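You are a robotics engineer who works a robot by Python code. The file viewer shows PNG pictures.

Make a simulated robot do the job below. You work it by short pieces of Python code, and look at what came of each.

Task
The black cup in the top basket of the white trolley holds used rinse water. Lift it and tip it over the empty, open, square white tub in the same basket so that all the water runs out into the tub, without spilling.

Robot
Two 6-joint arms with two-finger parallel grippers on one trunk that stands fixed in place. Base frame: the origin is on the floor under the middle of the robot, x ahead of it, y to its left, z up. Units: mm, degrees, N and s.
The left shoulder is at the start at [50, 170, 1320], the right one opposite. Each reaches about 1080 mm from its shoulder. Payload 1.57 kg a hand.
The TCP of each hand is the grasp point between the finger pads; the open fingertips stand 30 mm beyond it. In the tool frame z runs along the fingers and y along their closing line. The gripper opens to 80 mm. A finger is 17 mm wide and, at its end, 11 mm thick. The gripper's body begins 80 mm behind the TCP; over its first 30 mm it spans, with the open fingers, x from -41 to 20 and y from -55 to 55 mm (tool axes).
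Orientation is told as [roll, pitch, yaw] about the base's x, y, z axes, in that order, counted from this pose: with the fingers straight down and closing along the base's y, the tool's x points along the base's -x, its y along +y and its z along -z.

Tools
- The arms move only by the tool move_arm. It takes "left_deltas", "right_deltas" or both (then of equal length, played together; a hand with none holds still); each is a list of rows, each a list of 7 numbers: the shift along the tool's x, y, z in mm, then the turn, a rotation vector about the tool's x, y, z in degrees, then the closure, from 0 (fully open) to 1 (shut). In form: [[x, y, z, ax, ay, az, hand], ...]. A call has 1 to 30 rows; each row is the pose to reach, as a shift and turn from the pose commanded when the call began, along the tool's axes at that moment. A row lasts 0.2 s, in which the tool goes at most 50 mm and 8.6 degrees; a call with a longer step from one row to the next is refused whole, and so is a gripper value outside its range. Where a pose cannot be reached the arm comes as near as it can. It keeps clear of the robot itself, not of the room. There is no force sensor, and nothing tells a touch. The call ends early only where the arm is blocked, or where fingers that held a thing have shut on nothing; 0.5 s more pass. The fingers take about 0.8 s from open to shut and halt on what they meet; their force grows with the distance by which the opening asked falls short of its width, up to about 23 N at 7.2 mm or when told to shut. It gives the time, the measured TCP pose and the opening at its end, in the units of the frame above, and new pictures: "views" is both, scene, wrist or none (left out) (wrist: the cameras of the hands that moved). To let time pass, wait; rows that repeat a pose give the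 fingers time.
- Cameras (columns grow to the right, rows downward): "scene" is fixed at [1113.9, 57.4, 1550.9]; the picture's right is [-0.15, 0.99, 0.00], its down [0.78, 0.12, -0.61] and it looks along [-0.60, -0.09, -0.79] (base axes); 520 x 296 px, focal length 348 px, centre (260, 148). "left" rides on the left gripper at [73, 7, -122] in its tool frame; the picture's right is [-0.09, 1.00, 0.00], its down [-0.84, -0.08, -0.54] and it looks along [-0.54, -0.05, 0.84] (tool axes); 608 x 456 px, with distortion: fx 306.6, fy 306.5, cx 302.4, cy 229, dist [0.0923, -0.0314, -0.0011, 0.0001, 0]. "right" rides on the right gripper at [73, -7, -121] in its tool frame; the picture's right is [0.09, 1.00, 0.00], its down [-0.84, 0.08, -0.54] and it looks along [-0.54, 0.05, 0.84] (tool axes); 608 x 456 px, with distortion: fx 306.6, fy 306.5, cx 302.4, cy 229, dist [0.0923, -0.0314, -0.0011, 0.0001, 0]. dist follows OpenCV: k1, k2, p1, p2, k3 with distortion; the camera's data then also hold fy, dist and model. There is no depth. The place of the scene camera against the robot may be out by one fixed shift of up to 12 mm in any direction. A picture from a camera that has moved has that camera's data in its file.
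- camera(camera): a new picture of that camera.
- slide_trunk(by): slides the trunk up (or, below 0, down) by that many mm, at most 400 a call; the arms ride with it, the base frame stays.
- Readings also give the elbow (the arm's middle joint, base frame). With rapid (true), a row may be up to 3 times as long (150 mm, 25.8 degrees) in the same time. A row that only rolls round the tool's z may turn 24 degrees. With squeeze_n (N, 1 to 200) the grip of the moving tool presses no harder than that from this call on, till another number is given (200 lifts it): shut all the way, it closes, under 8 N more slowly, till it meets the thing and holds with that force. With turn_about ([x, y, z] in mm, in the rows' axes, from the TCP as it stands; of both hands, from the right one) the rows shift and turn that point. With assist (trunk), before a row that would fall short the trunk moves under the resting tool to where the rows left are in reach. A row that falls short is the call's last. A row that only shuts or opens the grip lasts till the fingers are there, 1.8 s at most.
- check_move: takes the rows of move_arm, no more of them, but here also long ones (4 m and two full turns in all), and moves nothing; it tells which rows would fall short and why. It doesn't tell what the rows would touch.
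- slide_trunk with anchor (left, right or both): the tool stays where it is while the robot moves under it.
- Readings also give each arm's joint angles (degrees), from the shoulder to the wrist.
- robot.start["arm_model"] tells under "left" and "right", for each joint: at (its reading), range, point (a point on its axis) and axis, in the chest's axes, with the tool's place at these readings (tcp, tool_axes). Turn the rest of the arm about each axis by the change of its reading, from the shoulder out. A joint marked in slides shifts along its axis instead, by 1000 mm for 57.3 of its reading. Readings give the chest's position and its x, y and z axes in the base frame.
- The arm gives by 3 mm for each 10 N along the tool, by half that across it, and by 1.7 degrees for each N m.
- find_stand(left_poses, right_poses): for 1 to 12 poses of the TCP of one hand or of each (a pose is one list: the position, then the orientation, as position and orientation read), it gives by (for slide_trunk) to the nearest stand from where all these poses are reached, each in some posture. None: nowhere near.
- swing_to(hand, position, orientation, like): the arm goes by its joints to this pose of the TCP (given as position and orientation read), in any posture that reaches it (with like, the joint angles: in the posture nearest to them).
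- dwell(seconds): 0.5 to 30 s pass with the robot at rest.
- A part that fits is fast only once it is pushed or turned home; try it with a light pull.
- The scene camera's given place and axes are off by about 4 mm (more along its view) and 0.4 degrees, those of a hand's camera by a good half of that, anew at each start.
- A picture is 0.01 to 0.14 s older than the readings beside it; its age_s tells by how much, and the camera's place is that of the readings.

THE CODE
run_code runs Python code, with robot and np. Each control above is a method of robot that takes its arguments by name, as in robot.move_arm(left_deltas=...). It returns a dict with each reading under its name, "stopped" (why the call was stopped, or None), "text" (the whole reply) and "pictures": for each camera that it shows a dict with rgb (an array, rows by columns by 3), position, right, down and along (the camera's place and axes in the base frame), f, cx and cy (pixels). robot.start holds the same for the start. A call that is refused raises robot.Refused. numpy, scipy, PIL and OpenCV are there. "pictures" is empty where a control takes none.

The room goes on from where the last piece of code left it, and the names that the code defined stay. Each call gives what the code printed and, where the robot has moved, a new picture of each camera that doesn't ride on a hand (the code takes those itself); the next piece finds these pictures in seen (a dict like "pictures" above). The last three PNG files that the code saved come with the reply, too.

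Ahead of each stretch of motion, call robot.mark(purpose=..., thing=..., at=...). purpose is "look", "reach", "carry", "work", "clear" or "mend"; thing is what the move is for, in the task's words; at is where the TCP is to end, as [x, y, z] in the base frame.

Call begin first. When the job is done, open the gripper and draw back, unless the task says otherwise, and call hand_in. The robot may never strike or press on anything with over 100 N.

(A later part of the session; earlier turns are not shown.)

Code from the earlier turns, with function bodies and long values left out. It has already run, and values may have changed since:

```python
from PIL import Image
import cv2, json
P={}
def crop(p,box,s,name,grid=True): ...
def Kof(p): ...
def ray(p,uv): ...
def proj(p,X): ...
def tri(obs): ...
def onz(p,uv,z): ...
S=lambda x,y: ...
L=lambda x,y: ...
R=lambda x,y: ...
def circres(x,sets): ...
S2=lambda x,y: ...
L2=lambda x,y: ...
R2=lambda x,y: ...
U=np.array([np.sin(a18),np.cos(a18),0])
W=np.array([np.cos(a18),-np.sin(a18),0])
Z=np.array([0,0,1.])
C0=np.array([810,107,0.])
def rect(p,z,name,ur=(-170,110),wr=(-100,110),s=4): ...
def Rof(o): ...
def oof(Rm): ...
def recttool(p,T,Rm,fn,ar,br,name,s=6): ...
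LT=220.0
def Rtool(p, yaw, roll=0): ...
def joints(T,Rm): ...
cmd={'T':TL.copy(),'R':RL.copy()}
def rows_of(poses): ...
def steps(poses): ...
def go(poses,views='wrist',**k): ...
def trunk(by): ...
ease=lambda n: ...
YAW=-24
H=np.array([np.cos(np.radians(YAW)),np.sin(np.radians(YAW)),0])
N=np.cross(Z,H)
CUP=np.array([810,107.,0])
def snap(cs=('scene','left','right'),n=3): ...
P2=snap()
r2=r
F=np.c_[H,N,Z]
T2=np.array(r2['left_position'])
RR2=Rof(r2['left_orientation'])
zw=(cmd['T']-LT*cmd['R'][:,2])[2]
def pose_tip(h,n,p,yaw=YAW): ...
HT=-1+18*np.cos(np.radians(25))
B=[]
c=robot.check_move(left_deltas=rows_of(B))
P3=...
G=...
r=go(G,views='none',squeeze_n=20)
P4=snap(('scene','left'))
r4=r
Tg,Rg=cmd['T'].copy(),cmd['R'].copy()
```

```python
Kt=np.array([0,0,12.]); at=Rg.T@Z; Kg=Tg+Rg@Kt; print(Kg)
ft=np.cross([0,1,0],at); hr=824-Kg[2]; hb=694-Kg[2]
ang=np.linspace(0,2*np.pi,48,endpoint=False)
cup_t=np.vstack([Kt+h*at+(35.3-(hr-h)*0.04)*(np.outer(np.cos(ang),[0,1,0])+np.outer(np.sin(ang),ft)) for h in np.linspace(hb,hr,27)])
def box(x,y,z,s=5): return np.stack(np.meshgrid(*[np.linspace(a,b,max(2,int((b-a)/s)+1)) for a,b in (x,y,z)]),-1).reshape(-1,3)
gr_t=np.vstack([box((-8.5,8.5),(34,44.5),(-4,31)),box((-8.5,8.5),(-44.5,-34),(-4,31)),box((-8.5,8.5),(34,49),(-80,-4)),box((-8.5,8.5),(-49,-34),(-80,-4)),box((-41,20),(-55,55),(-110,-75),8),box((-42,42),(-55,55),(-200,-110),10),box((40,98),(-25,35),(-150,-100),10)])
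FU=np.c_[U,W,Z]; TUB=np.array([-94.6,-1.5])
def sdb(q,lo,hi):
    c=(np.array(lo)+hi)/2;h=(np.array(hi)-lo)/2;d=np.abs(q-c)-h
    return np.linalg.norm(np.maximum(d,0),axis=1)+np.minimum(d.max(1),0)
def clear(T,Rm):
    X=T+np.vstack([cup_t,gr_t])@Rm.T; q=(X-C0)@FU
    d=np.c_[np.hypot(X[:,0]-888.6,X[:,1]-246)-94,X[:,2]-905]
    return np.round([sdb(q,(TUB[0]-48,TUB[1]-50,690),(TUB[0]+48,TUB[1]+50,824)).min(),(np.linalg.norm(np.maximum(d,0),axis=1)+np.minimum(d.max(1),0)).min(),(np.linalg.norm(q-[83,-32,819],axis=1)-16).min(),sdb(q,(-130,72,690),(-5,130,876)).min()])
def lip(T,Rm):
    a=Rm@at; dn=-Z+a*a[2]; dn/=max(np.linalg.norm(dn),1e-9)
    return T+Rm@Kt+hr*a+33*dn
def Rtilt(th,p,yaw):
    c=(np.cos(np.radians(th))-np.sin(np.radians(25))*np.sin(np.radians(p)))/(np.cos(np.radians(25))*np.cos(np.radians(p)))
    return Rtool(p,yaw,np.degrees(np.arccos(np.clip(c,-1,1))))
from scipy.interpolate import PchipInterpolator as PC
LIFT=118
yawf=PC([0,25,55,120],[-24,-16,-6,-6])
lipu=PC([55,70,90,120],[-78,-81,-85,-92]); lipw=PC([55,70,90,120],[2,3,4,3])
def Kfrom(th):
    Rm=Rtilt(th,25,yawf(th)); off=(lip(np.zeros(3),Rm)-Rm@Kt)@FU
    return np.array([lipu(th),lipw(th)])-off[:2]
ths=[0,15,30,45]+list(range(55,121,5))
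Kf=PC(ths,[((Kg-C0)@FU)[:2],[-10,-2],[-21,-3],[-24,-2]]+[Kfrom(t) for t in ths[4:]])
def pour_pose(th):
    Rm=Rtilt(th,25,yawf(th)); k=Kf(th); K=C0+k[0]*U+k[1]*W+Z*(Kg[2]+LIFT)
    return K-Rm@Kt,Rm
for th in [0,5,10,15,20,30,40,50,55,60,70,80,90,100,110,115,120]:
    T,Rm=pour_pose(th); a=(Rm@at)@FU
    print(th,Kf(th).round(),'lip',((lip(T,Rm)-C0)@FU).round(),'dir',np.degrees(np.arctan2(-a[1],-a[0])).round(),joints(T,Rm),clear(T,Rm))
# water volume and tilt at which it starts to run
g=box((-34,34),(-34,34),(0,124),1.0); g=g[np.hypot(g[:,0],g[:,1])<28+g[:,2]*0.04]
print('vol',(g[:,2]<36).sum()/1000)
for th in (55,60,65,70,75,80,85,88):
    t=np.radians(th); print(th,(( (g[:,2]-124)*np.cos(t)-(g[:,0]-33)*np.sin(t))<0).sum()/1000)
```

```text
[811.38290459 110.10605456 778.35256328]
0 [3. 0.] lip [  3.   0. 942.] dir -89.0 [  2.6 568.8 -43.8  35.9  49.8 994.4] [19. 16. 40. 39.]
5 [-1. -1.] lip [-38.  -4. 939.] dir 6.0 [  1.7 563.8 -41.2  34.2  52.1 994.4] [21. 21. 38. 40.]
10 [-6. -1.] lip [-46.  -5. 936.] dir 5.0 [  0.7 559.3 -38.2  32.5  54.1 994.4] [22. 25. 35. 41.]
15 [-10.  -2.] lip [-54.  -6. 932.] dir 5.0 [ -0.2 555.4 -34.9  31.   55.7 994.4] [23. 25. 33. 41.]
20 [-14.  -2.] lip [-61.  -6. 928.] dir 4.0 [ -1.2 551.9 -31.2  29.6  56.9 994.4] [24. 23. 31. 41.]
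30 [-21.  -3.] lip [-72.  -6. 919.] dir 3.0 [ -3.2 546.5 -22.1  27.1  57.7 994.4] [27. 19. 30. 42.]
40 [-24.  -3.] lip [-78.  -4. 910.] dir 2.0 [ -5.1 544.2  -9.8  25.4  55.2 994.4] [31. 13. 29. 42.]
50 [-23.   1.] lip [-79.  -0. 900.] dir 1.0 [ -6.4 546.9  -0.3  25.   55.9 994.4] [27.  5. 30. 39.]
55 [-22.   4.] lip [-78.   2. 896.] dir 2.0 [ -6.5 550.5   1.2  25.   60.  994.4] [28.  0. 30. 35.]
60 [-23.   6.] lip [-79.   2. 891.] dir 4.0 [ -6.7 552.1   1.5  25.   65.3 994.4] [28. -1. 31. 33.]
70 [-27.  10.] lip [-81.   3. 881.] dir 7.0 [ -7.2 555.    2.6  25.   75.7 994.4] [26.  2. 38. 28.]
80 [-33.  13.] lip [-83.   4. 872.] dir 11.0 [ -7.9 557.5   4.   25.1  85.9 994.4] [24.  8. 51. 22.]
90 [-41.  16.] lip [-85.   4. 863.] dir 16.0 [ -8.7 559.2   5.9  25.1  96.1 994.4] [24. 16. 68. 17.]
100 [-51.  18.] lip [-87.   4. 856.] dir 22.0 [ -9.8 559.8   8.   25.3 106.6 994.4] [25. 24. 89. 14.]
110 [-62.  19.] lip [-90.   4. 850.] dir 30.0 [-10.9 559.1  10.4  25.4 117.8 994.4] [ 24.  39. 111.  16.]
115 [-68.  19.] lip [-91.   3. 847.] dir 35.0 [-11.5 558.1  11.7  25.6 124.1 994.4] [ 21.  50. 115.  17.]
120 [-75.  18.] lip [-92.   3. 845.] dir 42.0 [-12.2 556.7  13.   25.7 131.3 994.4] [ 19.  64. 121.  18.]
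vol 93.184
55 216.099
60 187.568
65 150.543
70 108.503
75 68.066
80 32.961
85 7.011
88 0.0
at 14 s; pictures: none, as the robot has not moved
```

```python
yawf=PC([0,25,58,120],[-24,-11,4,4])
lipu=PC([55,70,90,120],[-87,-88,-88,-93]); lipw=PC([55,70,90,120],[-8,-6,-3,0])
Kf=PC(ths,[((Kg-C0)@FU)[:2],[-10,-3],[-22,-7],[-30,-12]]+[Kfrom(t) for t in ths[4:]])
for th in [0,5,10,15,20,30,40,50,55,60,65,70,80,90,100,110,115,120]:
    T,Rm=pour_pose(th); a=(Rm@at)@FU
    print(th,Kf(th).round(),'lip',((lip(T,Rm)-C0)@FU).round(),'dir',np.degrees(np.arctan2(-a[1],-a[0])).round(),joints(T,Rm),clear(T,Rm))
for dz in range(0,121,20): print(dz,clear(Tg+Z*dz,Rg))
```

```text
0 [3. 0.] lip [  3.   0. 942.] dir -89.0 [  2.6 568.8 -43.8  35.9  49.8 994.4] [19. 16. 40. 39.]
5 [-1. -1.] lip [-38.  -4. 939.] dir 4.0 [  1.3 562.1 -39.4  33.2  50.  994.4] [21. 20. 37. 40.]
10 [-6. -2.] lip [-46.  -4. 936.] dir 3.0 [ -0.1 556.2 -34.3  30.8  49.5 994.4] [22. 24. 35. 41.]
15 [-10.  -3.] lip [-54.  -4. 932.] dir 2.0 [ -1.4 551.  -28.4  28.7  48.2 994.4] [23. 26. 32. 42.]
20 [-14.  -4.] lip [-61.  -4. 928.] dir 0.0 [ -2.7 546.6 -21.8  27.1  46.3 994.4] [24. 24. 30. 44.]
30 [-22.  -7.] lip [-73.  -5. 919.] dir -3.0 [ -5.4 539.8  -6.2  25.2  40.  994.4] [26. 22. 29. 47.]
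40 [-28. -10.] lip [-83.  -5. 910.] dir -6.0 [ -8.4 536.   12.6  25.7  30.4 994.4] [29. 21. 32. 51.]
50 [-31. -14.] lip [-86.  -6. 900.] dir -8.0 [-10.4 534.7  25.6  28.   27.1 994.4] [27. 18. 40. 55.]
55 [-31. -16.] lip [-87.  -8. 896.] dir -8.0 [-10.9 534.4  28.6  28.8  29.4 994.4] [25. 17. 45. 56.]
60 [-32. -14.] lip [-87.  -7. 891.] dir -6.0 [-11.1 536.5  29.2  29.   34.4 994.4] [25. 14. 42. 54.]
65 [-33. -11.] lip [-88.  -7. 886.] dir -5.0 [-11.3 538.7  29.4  29.   39.9 994.4] [25. 12. 39. 52.]
70 [-34.  -9.] lip [-88.  -6. 881.] dir -3.0 [-11.4 541.   29.7  29.1  45.4 994.4] [25. 12. 37. 50.]
80 [-37.  -4.] lip [-88.  -4. 872.] dir 1.0 [-11.8 545.8  30.3  29.3  56.5 994.4] [24. 14. 42. 44.]
90 [-43.   2.] lip [-88.  -3. 863.] dir 6.0 [-12.4 550.4  31.2  29.6  67.7 994.4] [24. 23. 55. 38.]
100 [-50.   6.] lip [-89.  -2. 856.] dir 12.0 [-13.3 554.3  32.5  30.1  79.1 994.4] [25. 26. 74. 32.]
110 [-61.  10.] lip [-91.  -1. 850.] dir 20.0 [-14.4 557.2  34.1  30.7  91.2 994.4] [24. 35. 98. 28.]
115 [-67.  11.] lip [-92.  -0. 847.] dir 25.0 [-15.  558.2  34.9  31.   97.9 994.4] [ 21.  44. 110.  27.]
120 [-73.  12.] lip [-93.   0. 845.] dir 32.0 [-15.7 558.8  35.8  31.4 105.5 994.4] [ 19.  56. 115.  26.]
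0 [ 2. 16. 13. 37.]
20 [ 2. 16. 11. 37.]
40 [ 3. 16. 12. 37.]
60 [ 4. 16. 22. 37.]
80 [18. 16. 36. 38.]
100 [19. 16. 39. 39.]
120 [19. 17. 40. 40.]
at 14 s; pictures: none, as the robot has not moved
```

```python
robot.mark(purpose='carry',thing='black cup',at=[float(v) for v in (Tg+Z*LIFT).round()])
r=trunk(LIFT)
P5=snap(); r5=r
crop(P5['left'],(0,0,608,456),2,'a.png',False)
recttool(P5['left'],CUP,F,lambda a,b:(a*0,a,-b),(-130,110),(-980,-790),'b.png',5)
crop(P5['scene'],(200,130,420,296),5,'c.png')
```

```text
time: 16.2
left_position: [800.2, 113.9, 901.7]
left_orientation: [0.2, -65.0, -24.2]
left_grip_width: 67.4
left_joint angles: [2.6, 0.0, 3.7, 5.9, 44.0, -35.8, -50.1]
left_elbow: [514.3, 189.8, 995.3]
right_position: [677.9, -200.0, 774.6]
right_orientation: [0.0, 0.1, 0.1]
right_grip_width: 79.9
right_joint angles: [2.8, 0.0, 5.6, 7.5, 0.0, -90.0, -2.8]
right_elbow: [577.8, -195.9, 995.5]
trunk travel left (down, up): [-501.0, 469.0]
chest position: [1.5, -1.3, 994.9]
chest axes: [[1.0, 0.0, -0.0016], [0.0, 1.0, 0.0], [0.0016, 0.0, 1.0]]
cmd [801.4 114.5 901.4]
at 16 s; pictures: scene, a.png, b.png, c.png
```

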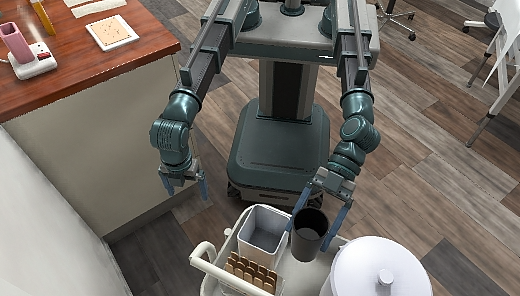

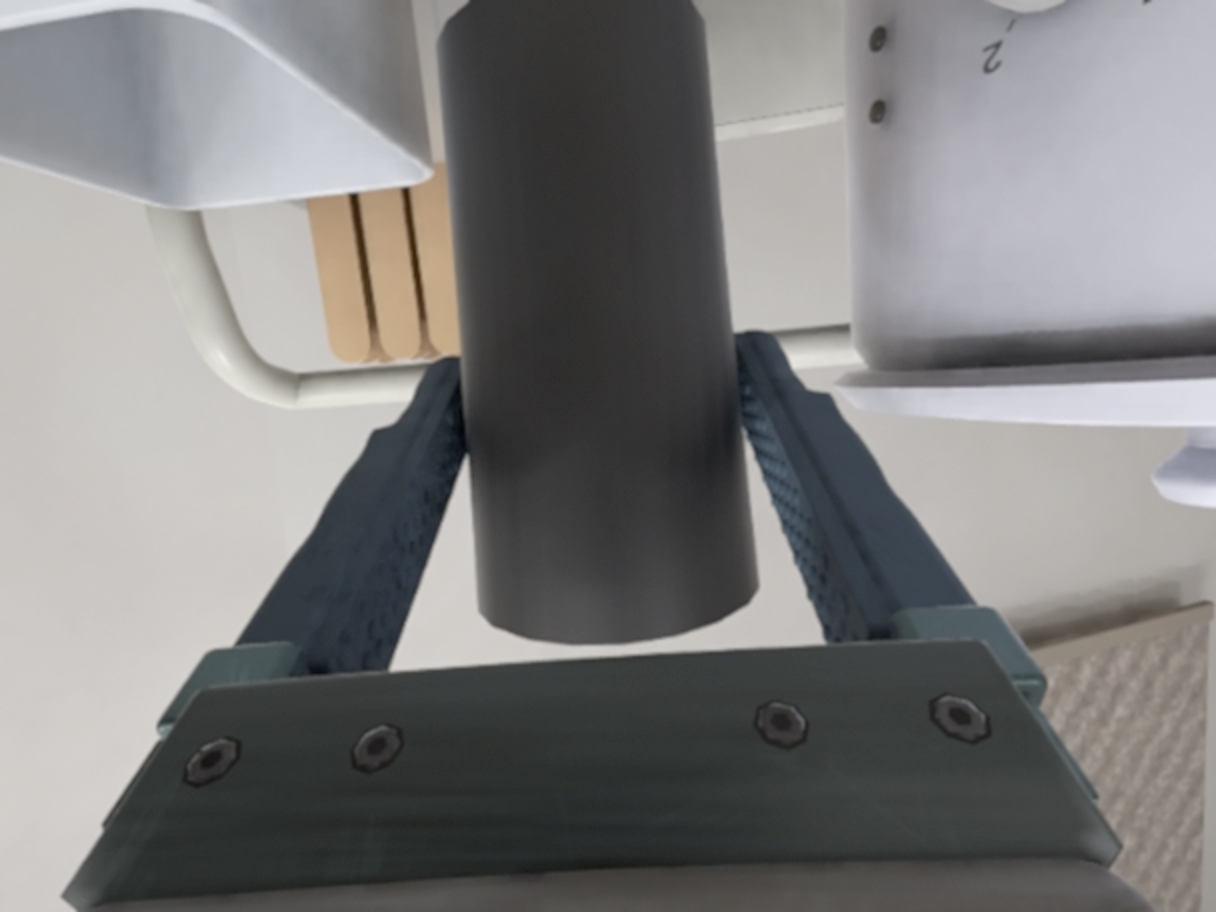

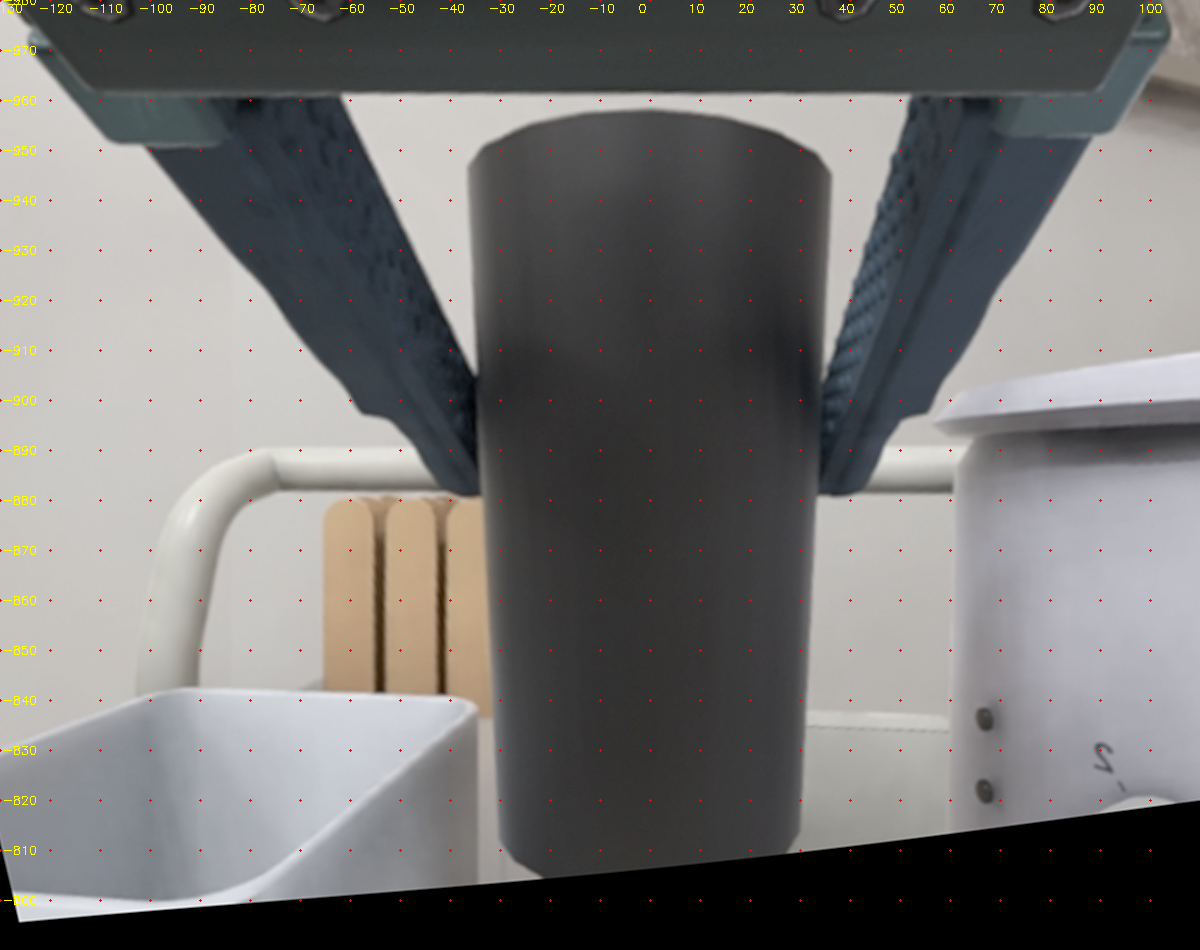

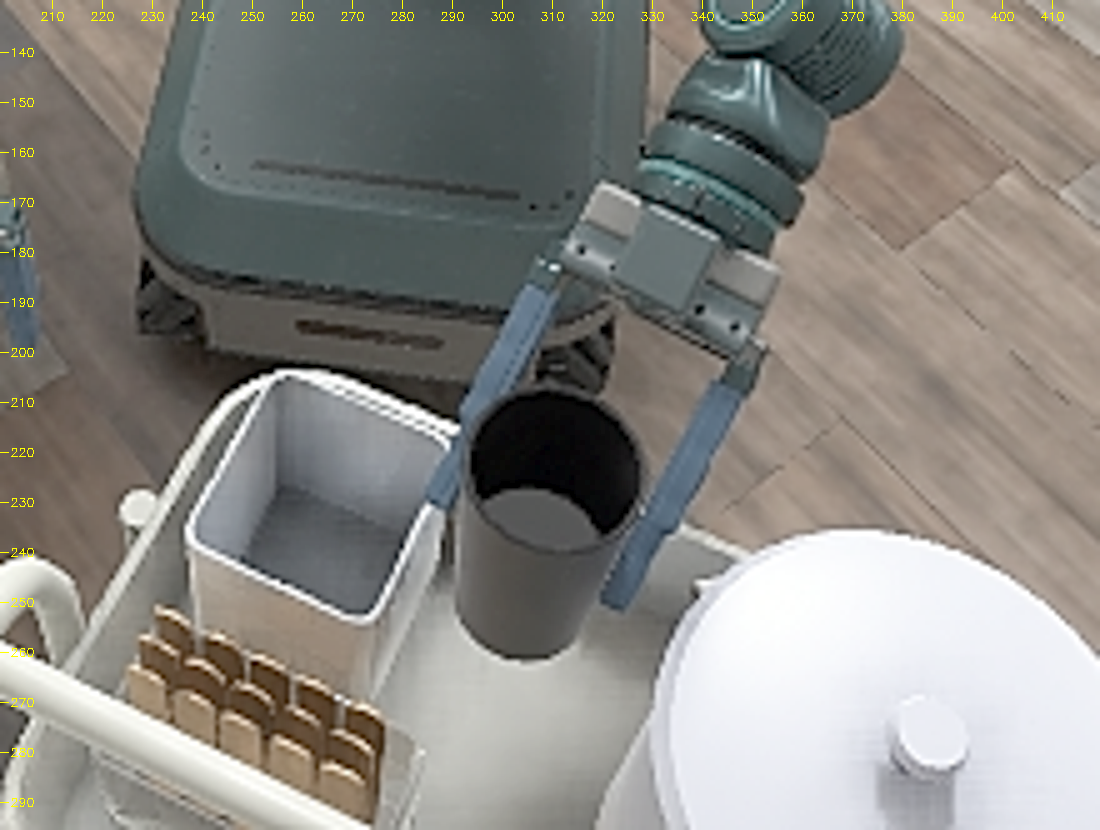

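```python
S1=[(*pour_pose(62*t),1.0) for t in ease(20)]
print(steps(S1))
c=robot.check_move(left_deltas=rows_of([(*pour_pose(t),1.0) for t in np.linspace(4,118,30)])); print(c['text'])
def overlay(p,T,Rm,box_,s,name):
    a=crop(p,box_,s,None)
    pts=np.vstack([T+cup_t[-48:]@Rm.T,T+cup_t[:48]@Rm.T])
    for q in proj(p,pts): cv2.circle(a,(int((q[0]-box_[0]+.5)*s),int((q[1]-box_[1]+.5)*s)),1,(255,0,0),-1)
    l=lip(T,Rm)
    for q in proj(p,[[l[0],l[1],z] for z in np.linspace(l[2],822,8)]): cv2.circle(a,(int((q[0]-box_[0]+.5)*s),int((q[1]-box_[1]+.5)*s)),2,(0,255,0),-1)
    Image.fromarray(a).save(name)
if 'every row' in c['text']:
    robot.mark(purpose='work',thing='black cup, tipped over the white tub',at=[float(v) for v in pour_pose(118)[0].round()])
    r=go(S1,views='none')
    P6=snap(('scene','left'),2)
    crop(P6['left'],(0,0,608,456),2,'a.png',False)
    overlay(P6['scene'],cmd['T'],cmd['R'],(180,130,400,296),5,'c.png')
```

```text
(np.float64(4.4275530702741746), np.float64(4.937773571373318))
every row is in reach
time: 20.3
left_position: [777.1, 79.0, 900.9]
left_orientation: [63.4, -19.0, -76.8]
left_grip_width: 67.5
left_joint angles: [-11.2, 0.0, 2.8, 4.9, -29.2, -28.9, -36.4]
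left_elbow: [477.5, 87.7, 994.7]
right_position: [677.8, -200.2, 774.7]
right_orientation: [0.0, 0.1, 0.0]
right_grip_width: 79.9
right_joint angles: [2.8, 0.0, 5.6, 7.5, 0.0, -90.0, -2.8]
right_elbow: [577.8, -195.9, 995.5]
left joints allow a turn about the tool's z of: [130.0, -210.0]
trunk travel left (down, up): [-501.0, 469.0]
chest position: [1.4, -1.5, 994.9]
chest axes: [[1.0, 0.0, -0.0015], [0.0, 1.0, 0.0002], [0.0015, -0.0002, 1.0]]
cmd [777.2  79.6 901.4] [ 63.5 -18.7 -76.9]
at 21 s; pictures: scene, a.png, c.png
```

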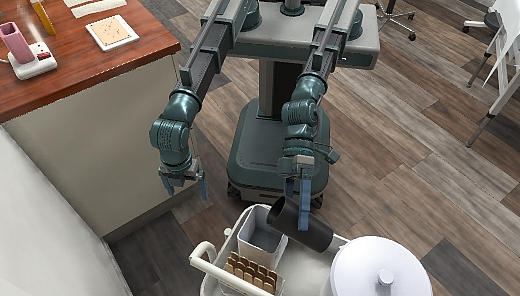

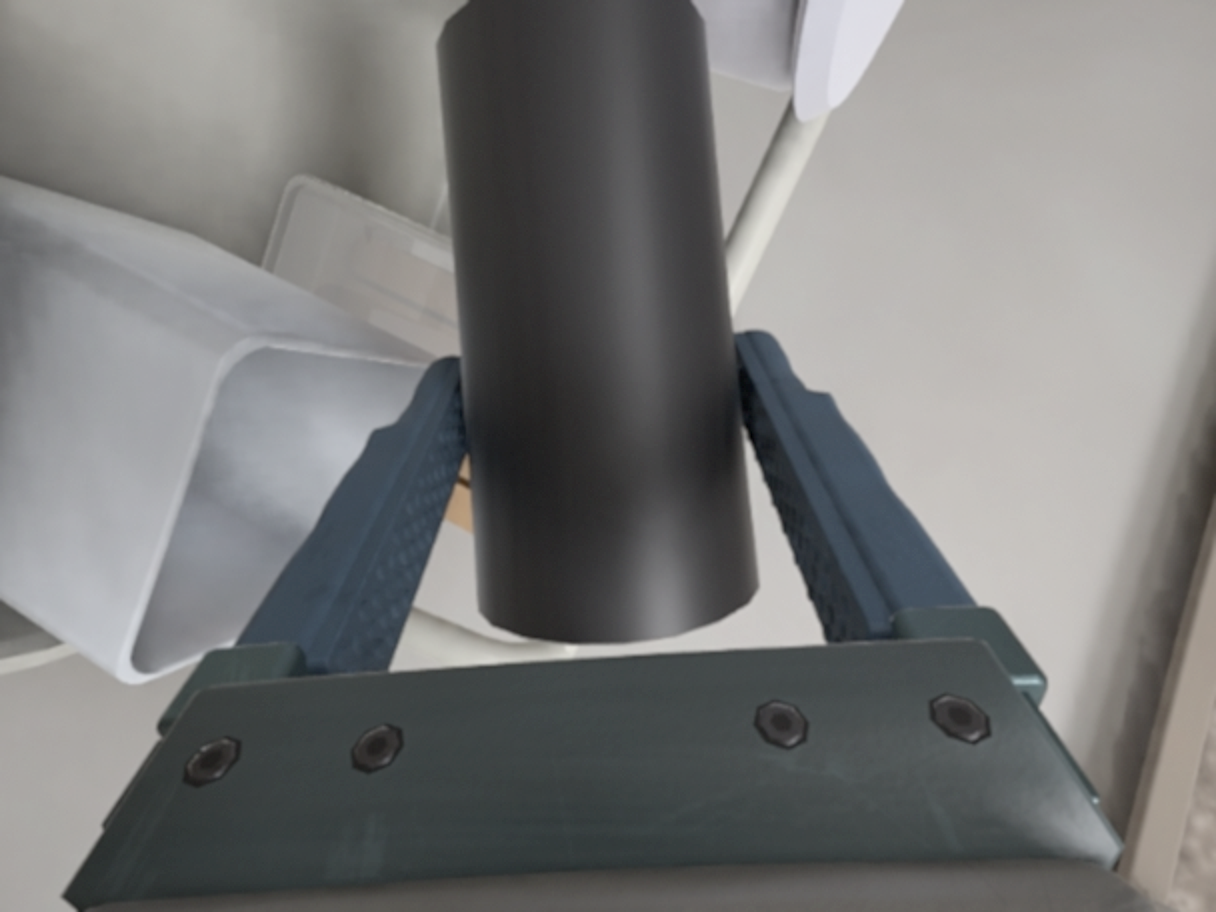

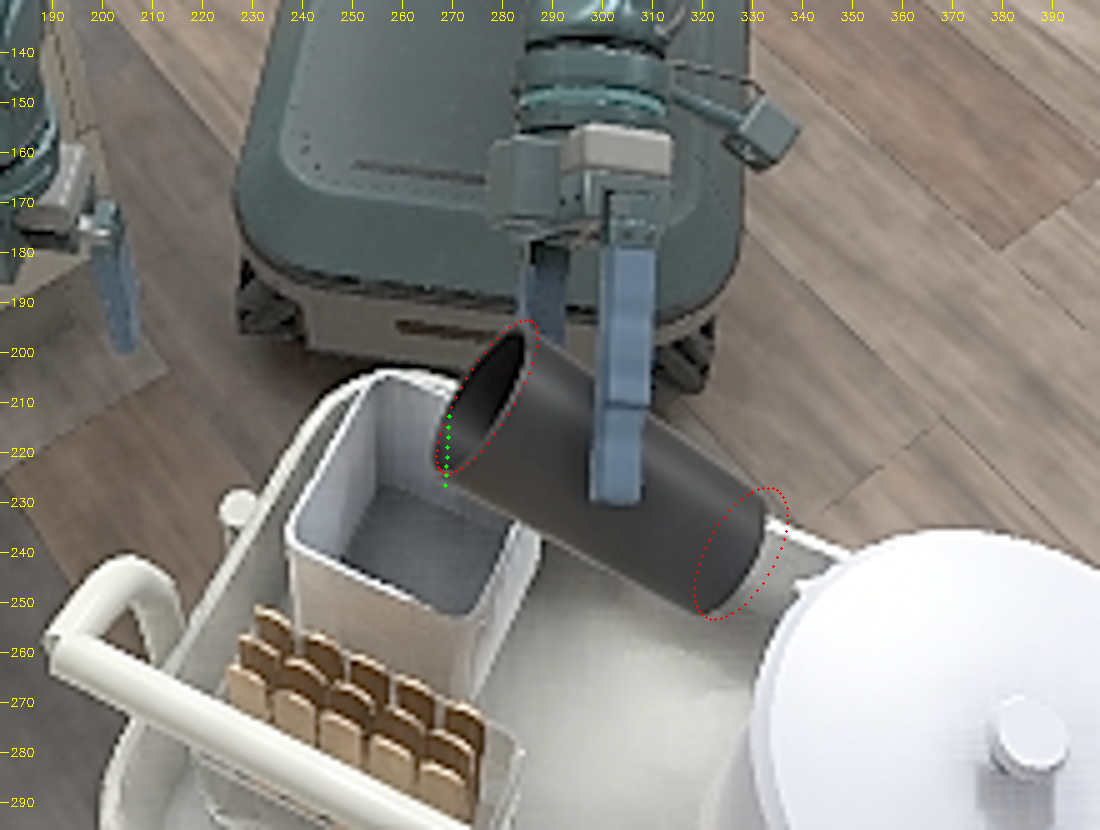

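```python
tf=PC([0,1,5,27,30],[62,62.8,68,85.5,89])
S2=[(*pour_pose(float(tf(i))),1.0) for i in range(1,31)]
S3=[(*pour_pose(89+29*t),1.0) for t in ease(16)]
ra=go(S2,views='both')
if ra['stopped'] is None:
    rb=go(S3+[S3[-1]]*6,views='both')
    crop(ra['pictures']['scene'],(180,130,400,296),5,'a.png')
    crop(rb['pictures']['left'],(0,0,608,456),2,'b.png',False)
    crop(rb['pictures']['scene'],(180,130,400,296),5,'c.png')
```

```text
time: 27.2
left_position: [787.0, 65.1, 901.8]
left_orientation: [64.5, 10.1, -90.7]
left_grip_width: 67.3
left_joint angles: [-12.4, 0.0, 3.2, 5.3, -31.4, -29.5, -66.1]
left_elbow: [486.1, 71.7, 993.9]
right_position: [677.8, -200.2, 774.7]
right_orientation: [0.0, 0.1, 0.1]
right_grip_width: 79.9
right_joint angles: [2.8, 0.0, 5.6, 7.5, 0.0, -90.0, -2.8]
right_elbow: [577.8, -195.9, 995.5]
left joints allow a turn about the tool's z of: [100.0, -240.0]
trunk travel left (down, up): [-501.0, 469.0]
chest position: [1.3, -1.5, 994.9]
chest axes: [[1.0, 0.0, -0.0014], [0.0, 1.0, 0.0002], [0.0014, -0.0002, 1.0]]
cmd [787.2  66.  901.4] [ 64.6  10.2 -90.8]
time: 31.9
left_position: [787.2, 36.2, 901.7]
left_orientation: [52.9, 45.7, -114.3]
left_grip_width: 67.3
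left_joint angles: [-15.5, 0.0, 3.5, 5.5, -35.8, -31.2, -101.9]
left_elbow: [490.2, 48.4, 994.3]
right_position: [677.7, -200.2, 774.7]
right_orientation: [0.0, 0.1, 0.1]
right_grip_width: 79.9
right_joint angles: [2.8, 0.0, 5.6, 7.4, 0.0, -90.0, -2.8]
right_elbow: [577.8, -195.9, 995.5]
left joints allow a turn about the tool's z of: [70.0, -270.0]
trunk travel left (down, up): [-501.0, 469.0]
chest position: [1.3, -1.6, 994.9]
chest axes: [[1.0, 0.0, -0.0014], [0.0, 1.0, 0.0003], [0.0014, -0.0003, 1.0]]
cmd [788.5  35.3 901.4] [  52.8   45.6 -114.5]
at 32 s; pictures: scene, a.png, b.png, c.png
```

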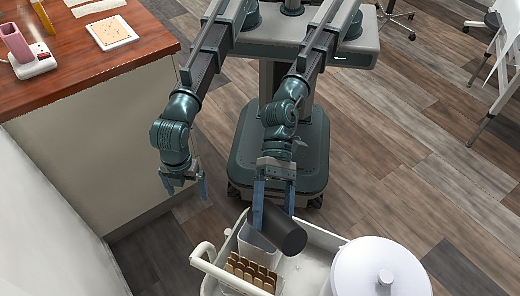

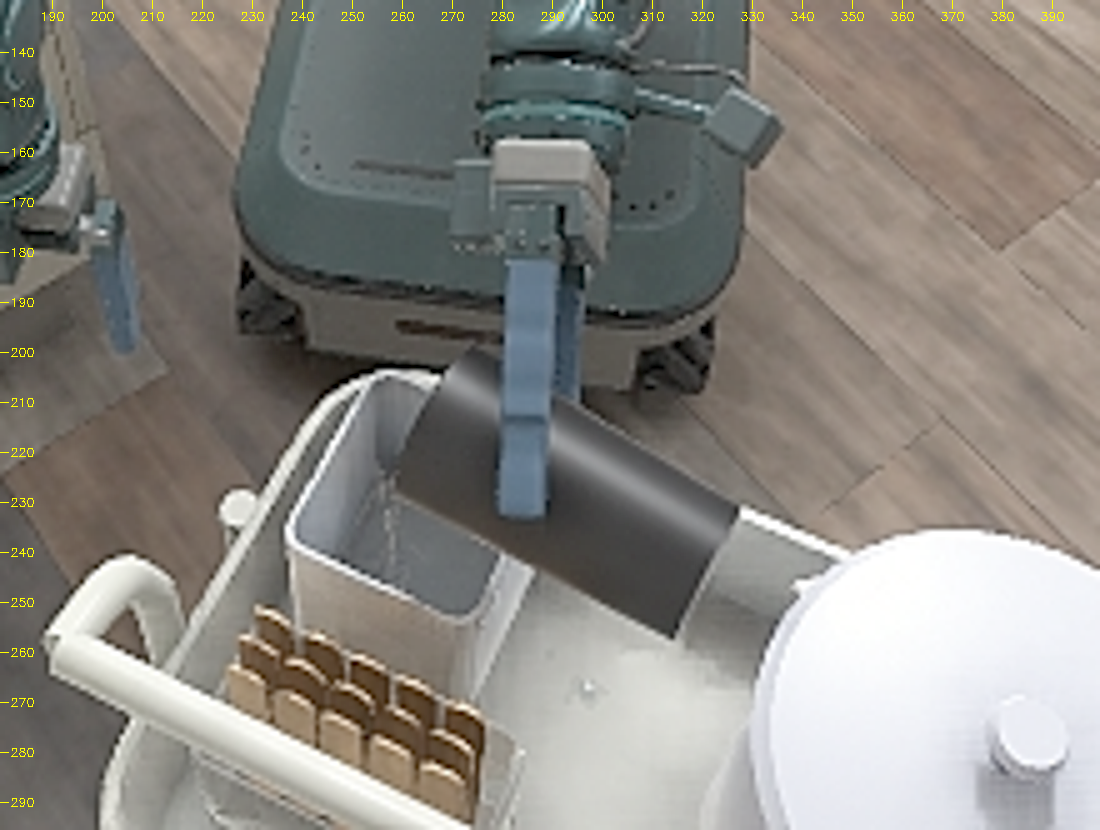

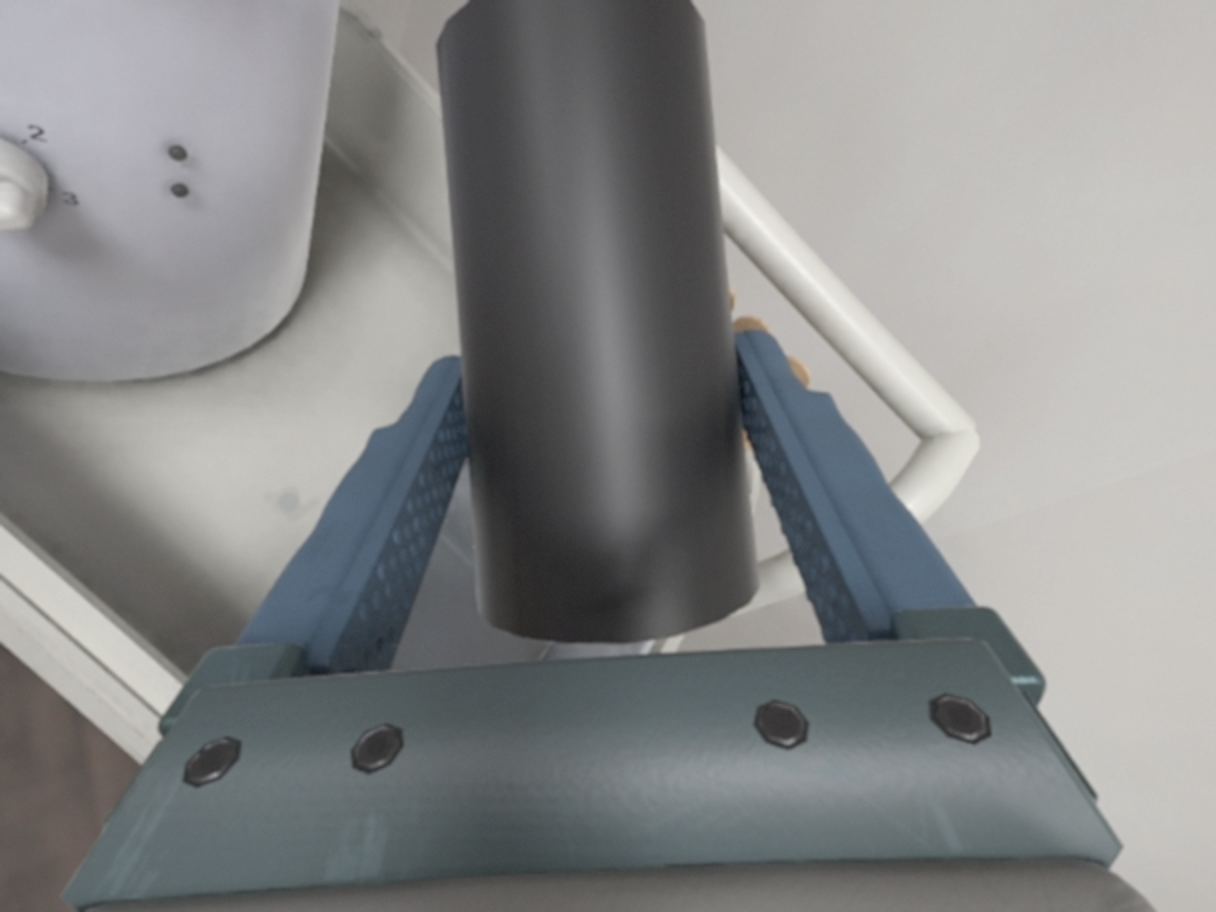

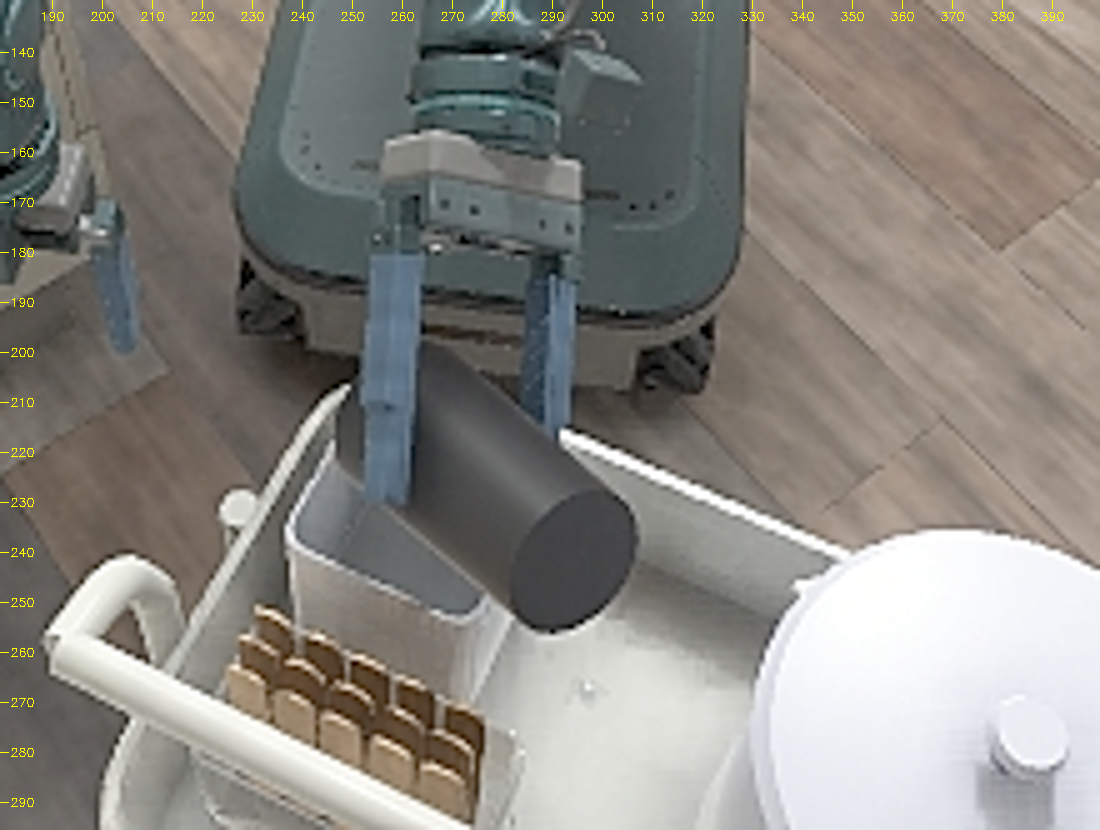

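```python
robot.mark(purpose='carry',thing='black cup',at=[float(v) for v in Tg.round()])
S4=[(*pour_pose(max(0,118*(1-t))),1.0) for t in ease(26)]
print(steps(S4))
r=go(S4,views='none')
P7=snap(('scene','left'))
crop(P7['left'],(0,0,608,456),2,'a.png',False)
a=crop(P5['scene'],(220,195,350,296),6,None);b=crop(P7['scene'],(220,195,350,296),6,None)
Image.fromarray(np.hstack([a,b])).save('b.png')
print(r5['left_position'],r['left_position'])
```

```text
(np.float64(5.333916332607391), np.float64(8.18304352526935))
time: 37.3
left_position: [800.9, 114.1, 901.3]
left_orientation: [-0.1, -65.1, -23.9]
left_grip_width: 67.3
left_joint angles: [2.6, 0.0, 3.9, 5.7, 44.0, -35.7, -49.9]
left_elbow: [515.2, 193.0, 995.4]
right_position: [677.8, -200.0, 774.7]
right_orientation: [0.0, 0.1, 0.1]
right_grip_width: 79.9
right_joint angles: [2.8, 0.0, 5.6, 7.4, 0.0, -90.0, -2.8]
right_elbow: [577.0, -196.1, 997.2]
left joints allow a turn about the tool's z of: [120.0, -220.0]
trunk travel left (down, up): [-501.0, 469.0]
chest position: [1.3, -1.3, 994.9]
chest axes: [[1.0, 0.0, -0.0014], [0.0, 1.0, 0.0], [0.0014, 0.0, 1.0]]
cmd [801.4 114.5 901.4] [  0. -65. -24.]
[800.2, 113.9, 901.7] [800.9, 114.1, 901.3]
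at 37 s; pictures: scene, a.png, b.png
```

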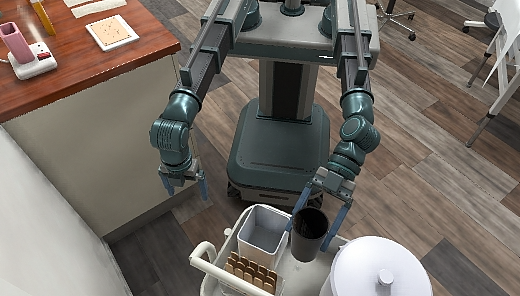

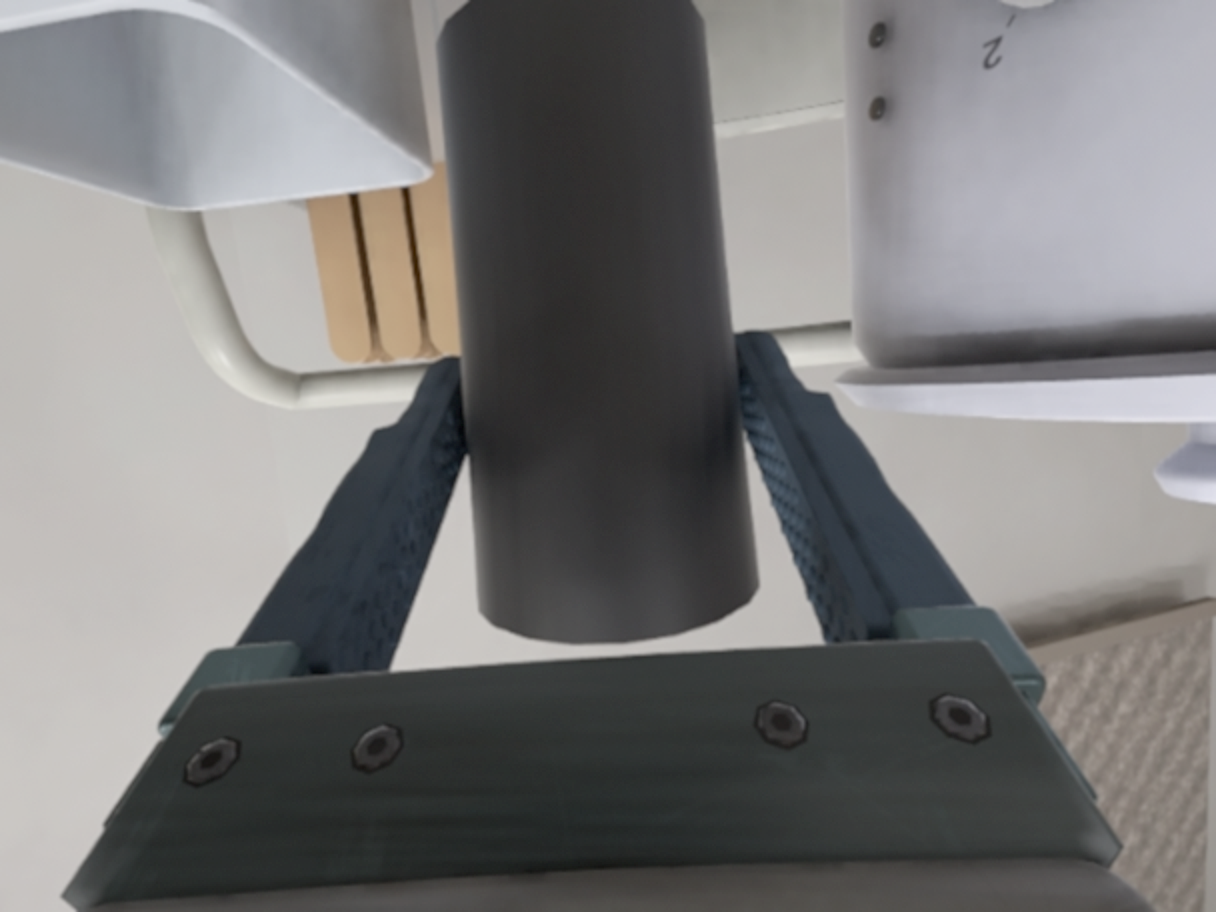

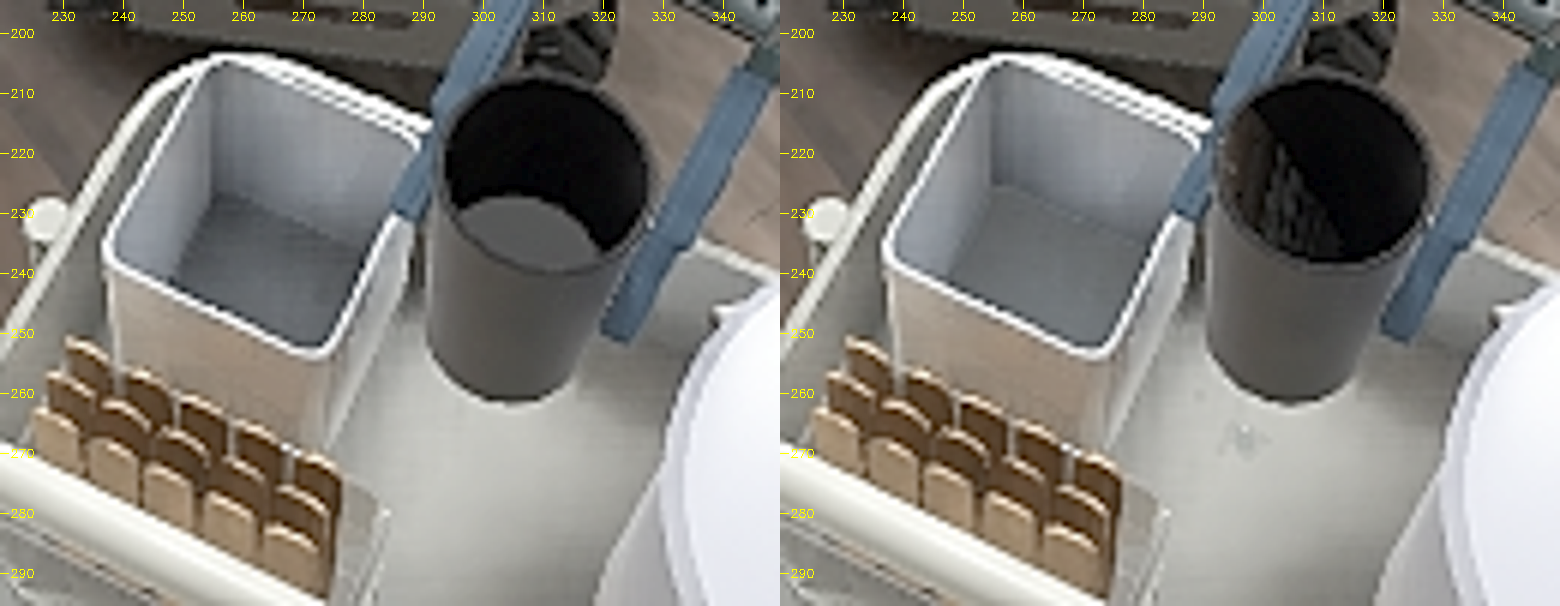

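```python
r=trunk(-LIFT)
P8=snap(('scene','left'))
print(r4['left_position'],r4['chest position'])
recttool(P8['left'],CUP,F,lambda a,b:(a*0,a,-b),(-100,110),(-860,-760),'b.png',6)
recttool(P8['scene'],CUP,F,lambda a,b:(b,a,a*0+820),(-100,110),(-130,60),'c.png',5)
```

```text
time: 39.2
left_position: [798.1, 114.6, 784.8]
left_orientation: [0.0, -65.0, -23.9]
left_grip_width: 67.3
left_joint angles: [2.6, 0.0, 3.9, 5.7, 43.9, -35.8, -49.9]
left_elbow: [517.1, 191.5, 878.1]
right_position: [678.5, -201.1, 655.0]
right_orientation: [0.0, 0.1, 0.0]
right_grip_width: 79.9
right_joint angles: [2.8, 0.0, 5.6, 7.5, 0.0, -90.0, -2.9]
right_elbow: [574.5, -196.8, 878.4]
trunk travel left (down, up): [-383.0, 587.0]
chest position: [1.2, -0.2, 877.3]
chest axes: [[1.0, 0.0, -0.0014], [0.0, 1.0, 0.0], [0.0014, 0.0, 1.0]]
cmd [801.4 114.5 783.4]
[800.7, 114.8, 783.1] [2.9, 0.4, 876.7]
at 39 s; pictures: scene, b.png, c.png
```

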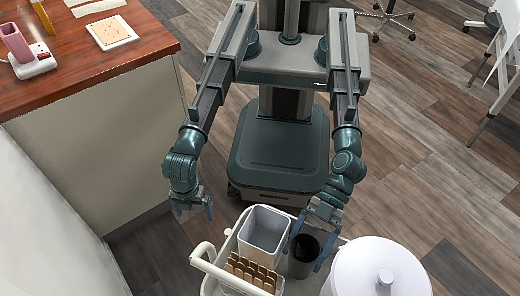

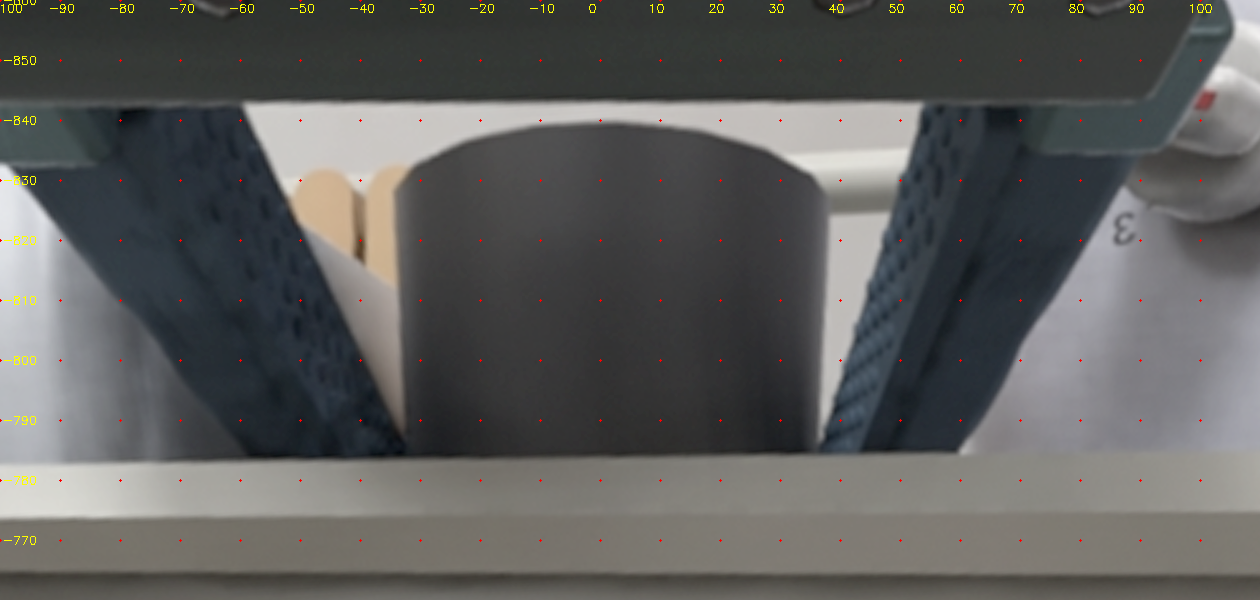

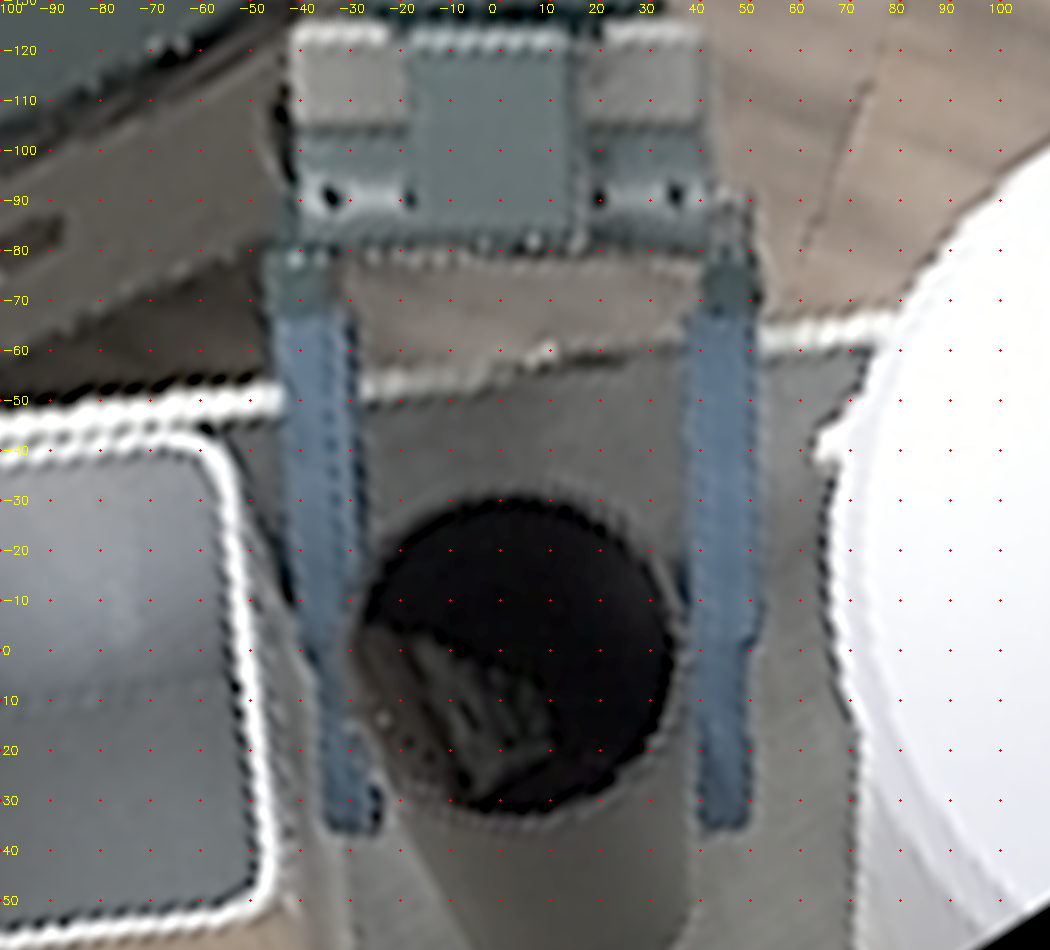

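```python
D=[(Tg,Rg,0.05),(*pose_tip(HT+1,4.4,25),0.05),(*pose_tip(HT,5.3,25),0.05)]
pf=PC([-125,-60,-20,HT],[8,16,22.5,25])
for t in ease(12):
    h=HT+(-125-HT)*t
    D.append((*pose_tip(h,5.4,float(pf(h))),0.05 if h>-70 else 0.0))
c=robot.check_move(left_deltas=rows_of(D)); print(c['text'],steps(D))
if 'every row' in c['text']:
    robot.mark(purpose='clear',thing='black cup',at=[float(v) for v in D[-1][0].round()])
    r=go(D,views='none')
    P9=snap(('scene','left'))
    crop(P9['left'],(0,0,608,456),2,'a.png',False)
    a=crop(P['scene'],(215,195,365,296),5,None);b=crop(P9['scene'],(215,195,365,296),5,None)
    Image.fromarray(np.hstack([a,b])).save('b.png')
```

```text
every row is in reach (np.float64(22.184348284479846), np.float64(3.2768153483795865))
time: 43.3
left_position: [671.2, 176.3, 846.9]
left_orientation: [-1.4, -82.1, -22.4]
left_grip_width: 80.0
left_joint angles: [12.6, 0.0, 0.1, 1.6, 76.8, -37.2, -79.3]
left_elbow: [372.4, 242.3, 880.7]
right_position: [678.4, -201.1, 654.7]
right_orientation: [0.0, 0.1, 0.1]
right_grip_width: 79.9
right_joint angles: [2.8, 0.0, 5.6, 7.5, 0.0, -90.1, -2.9]
right_elbow: [574.5, -196.8, 878.4]
left joints allow a turn about the tool's z of: [90.0, -250.0]
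trunk travel left (down, up): [-383.0, 587.0]
chest position: [0.9, -0.1, 876.8]
chest axes: [[1.0, 0.0, -0.0012], [0.0, 1.0, -0.0001], [0.0012, 0.0001, 1.0]]
cmd [670.9 174.9 845.8] [  0. -82. -24.]
at 43 s; pictures: scene, a.png, b.png
```

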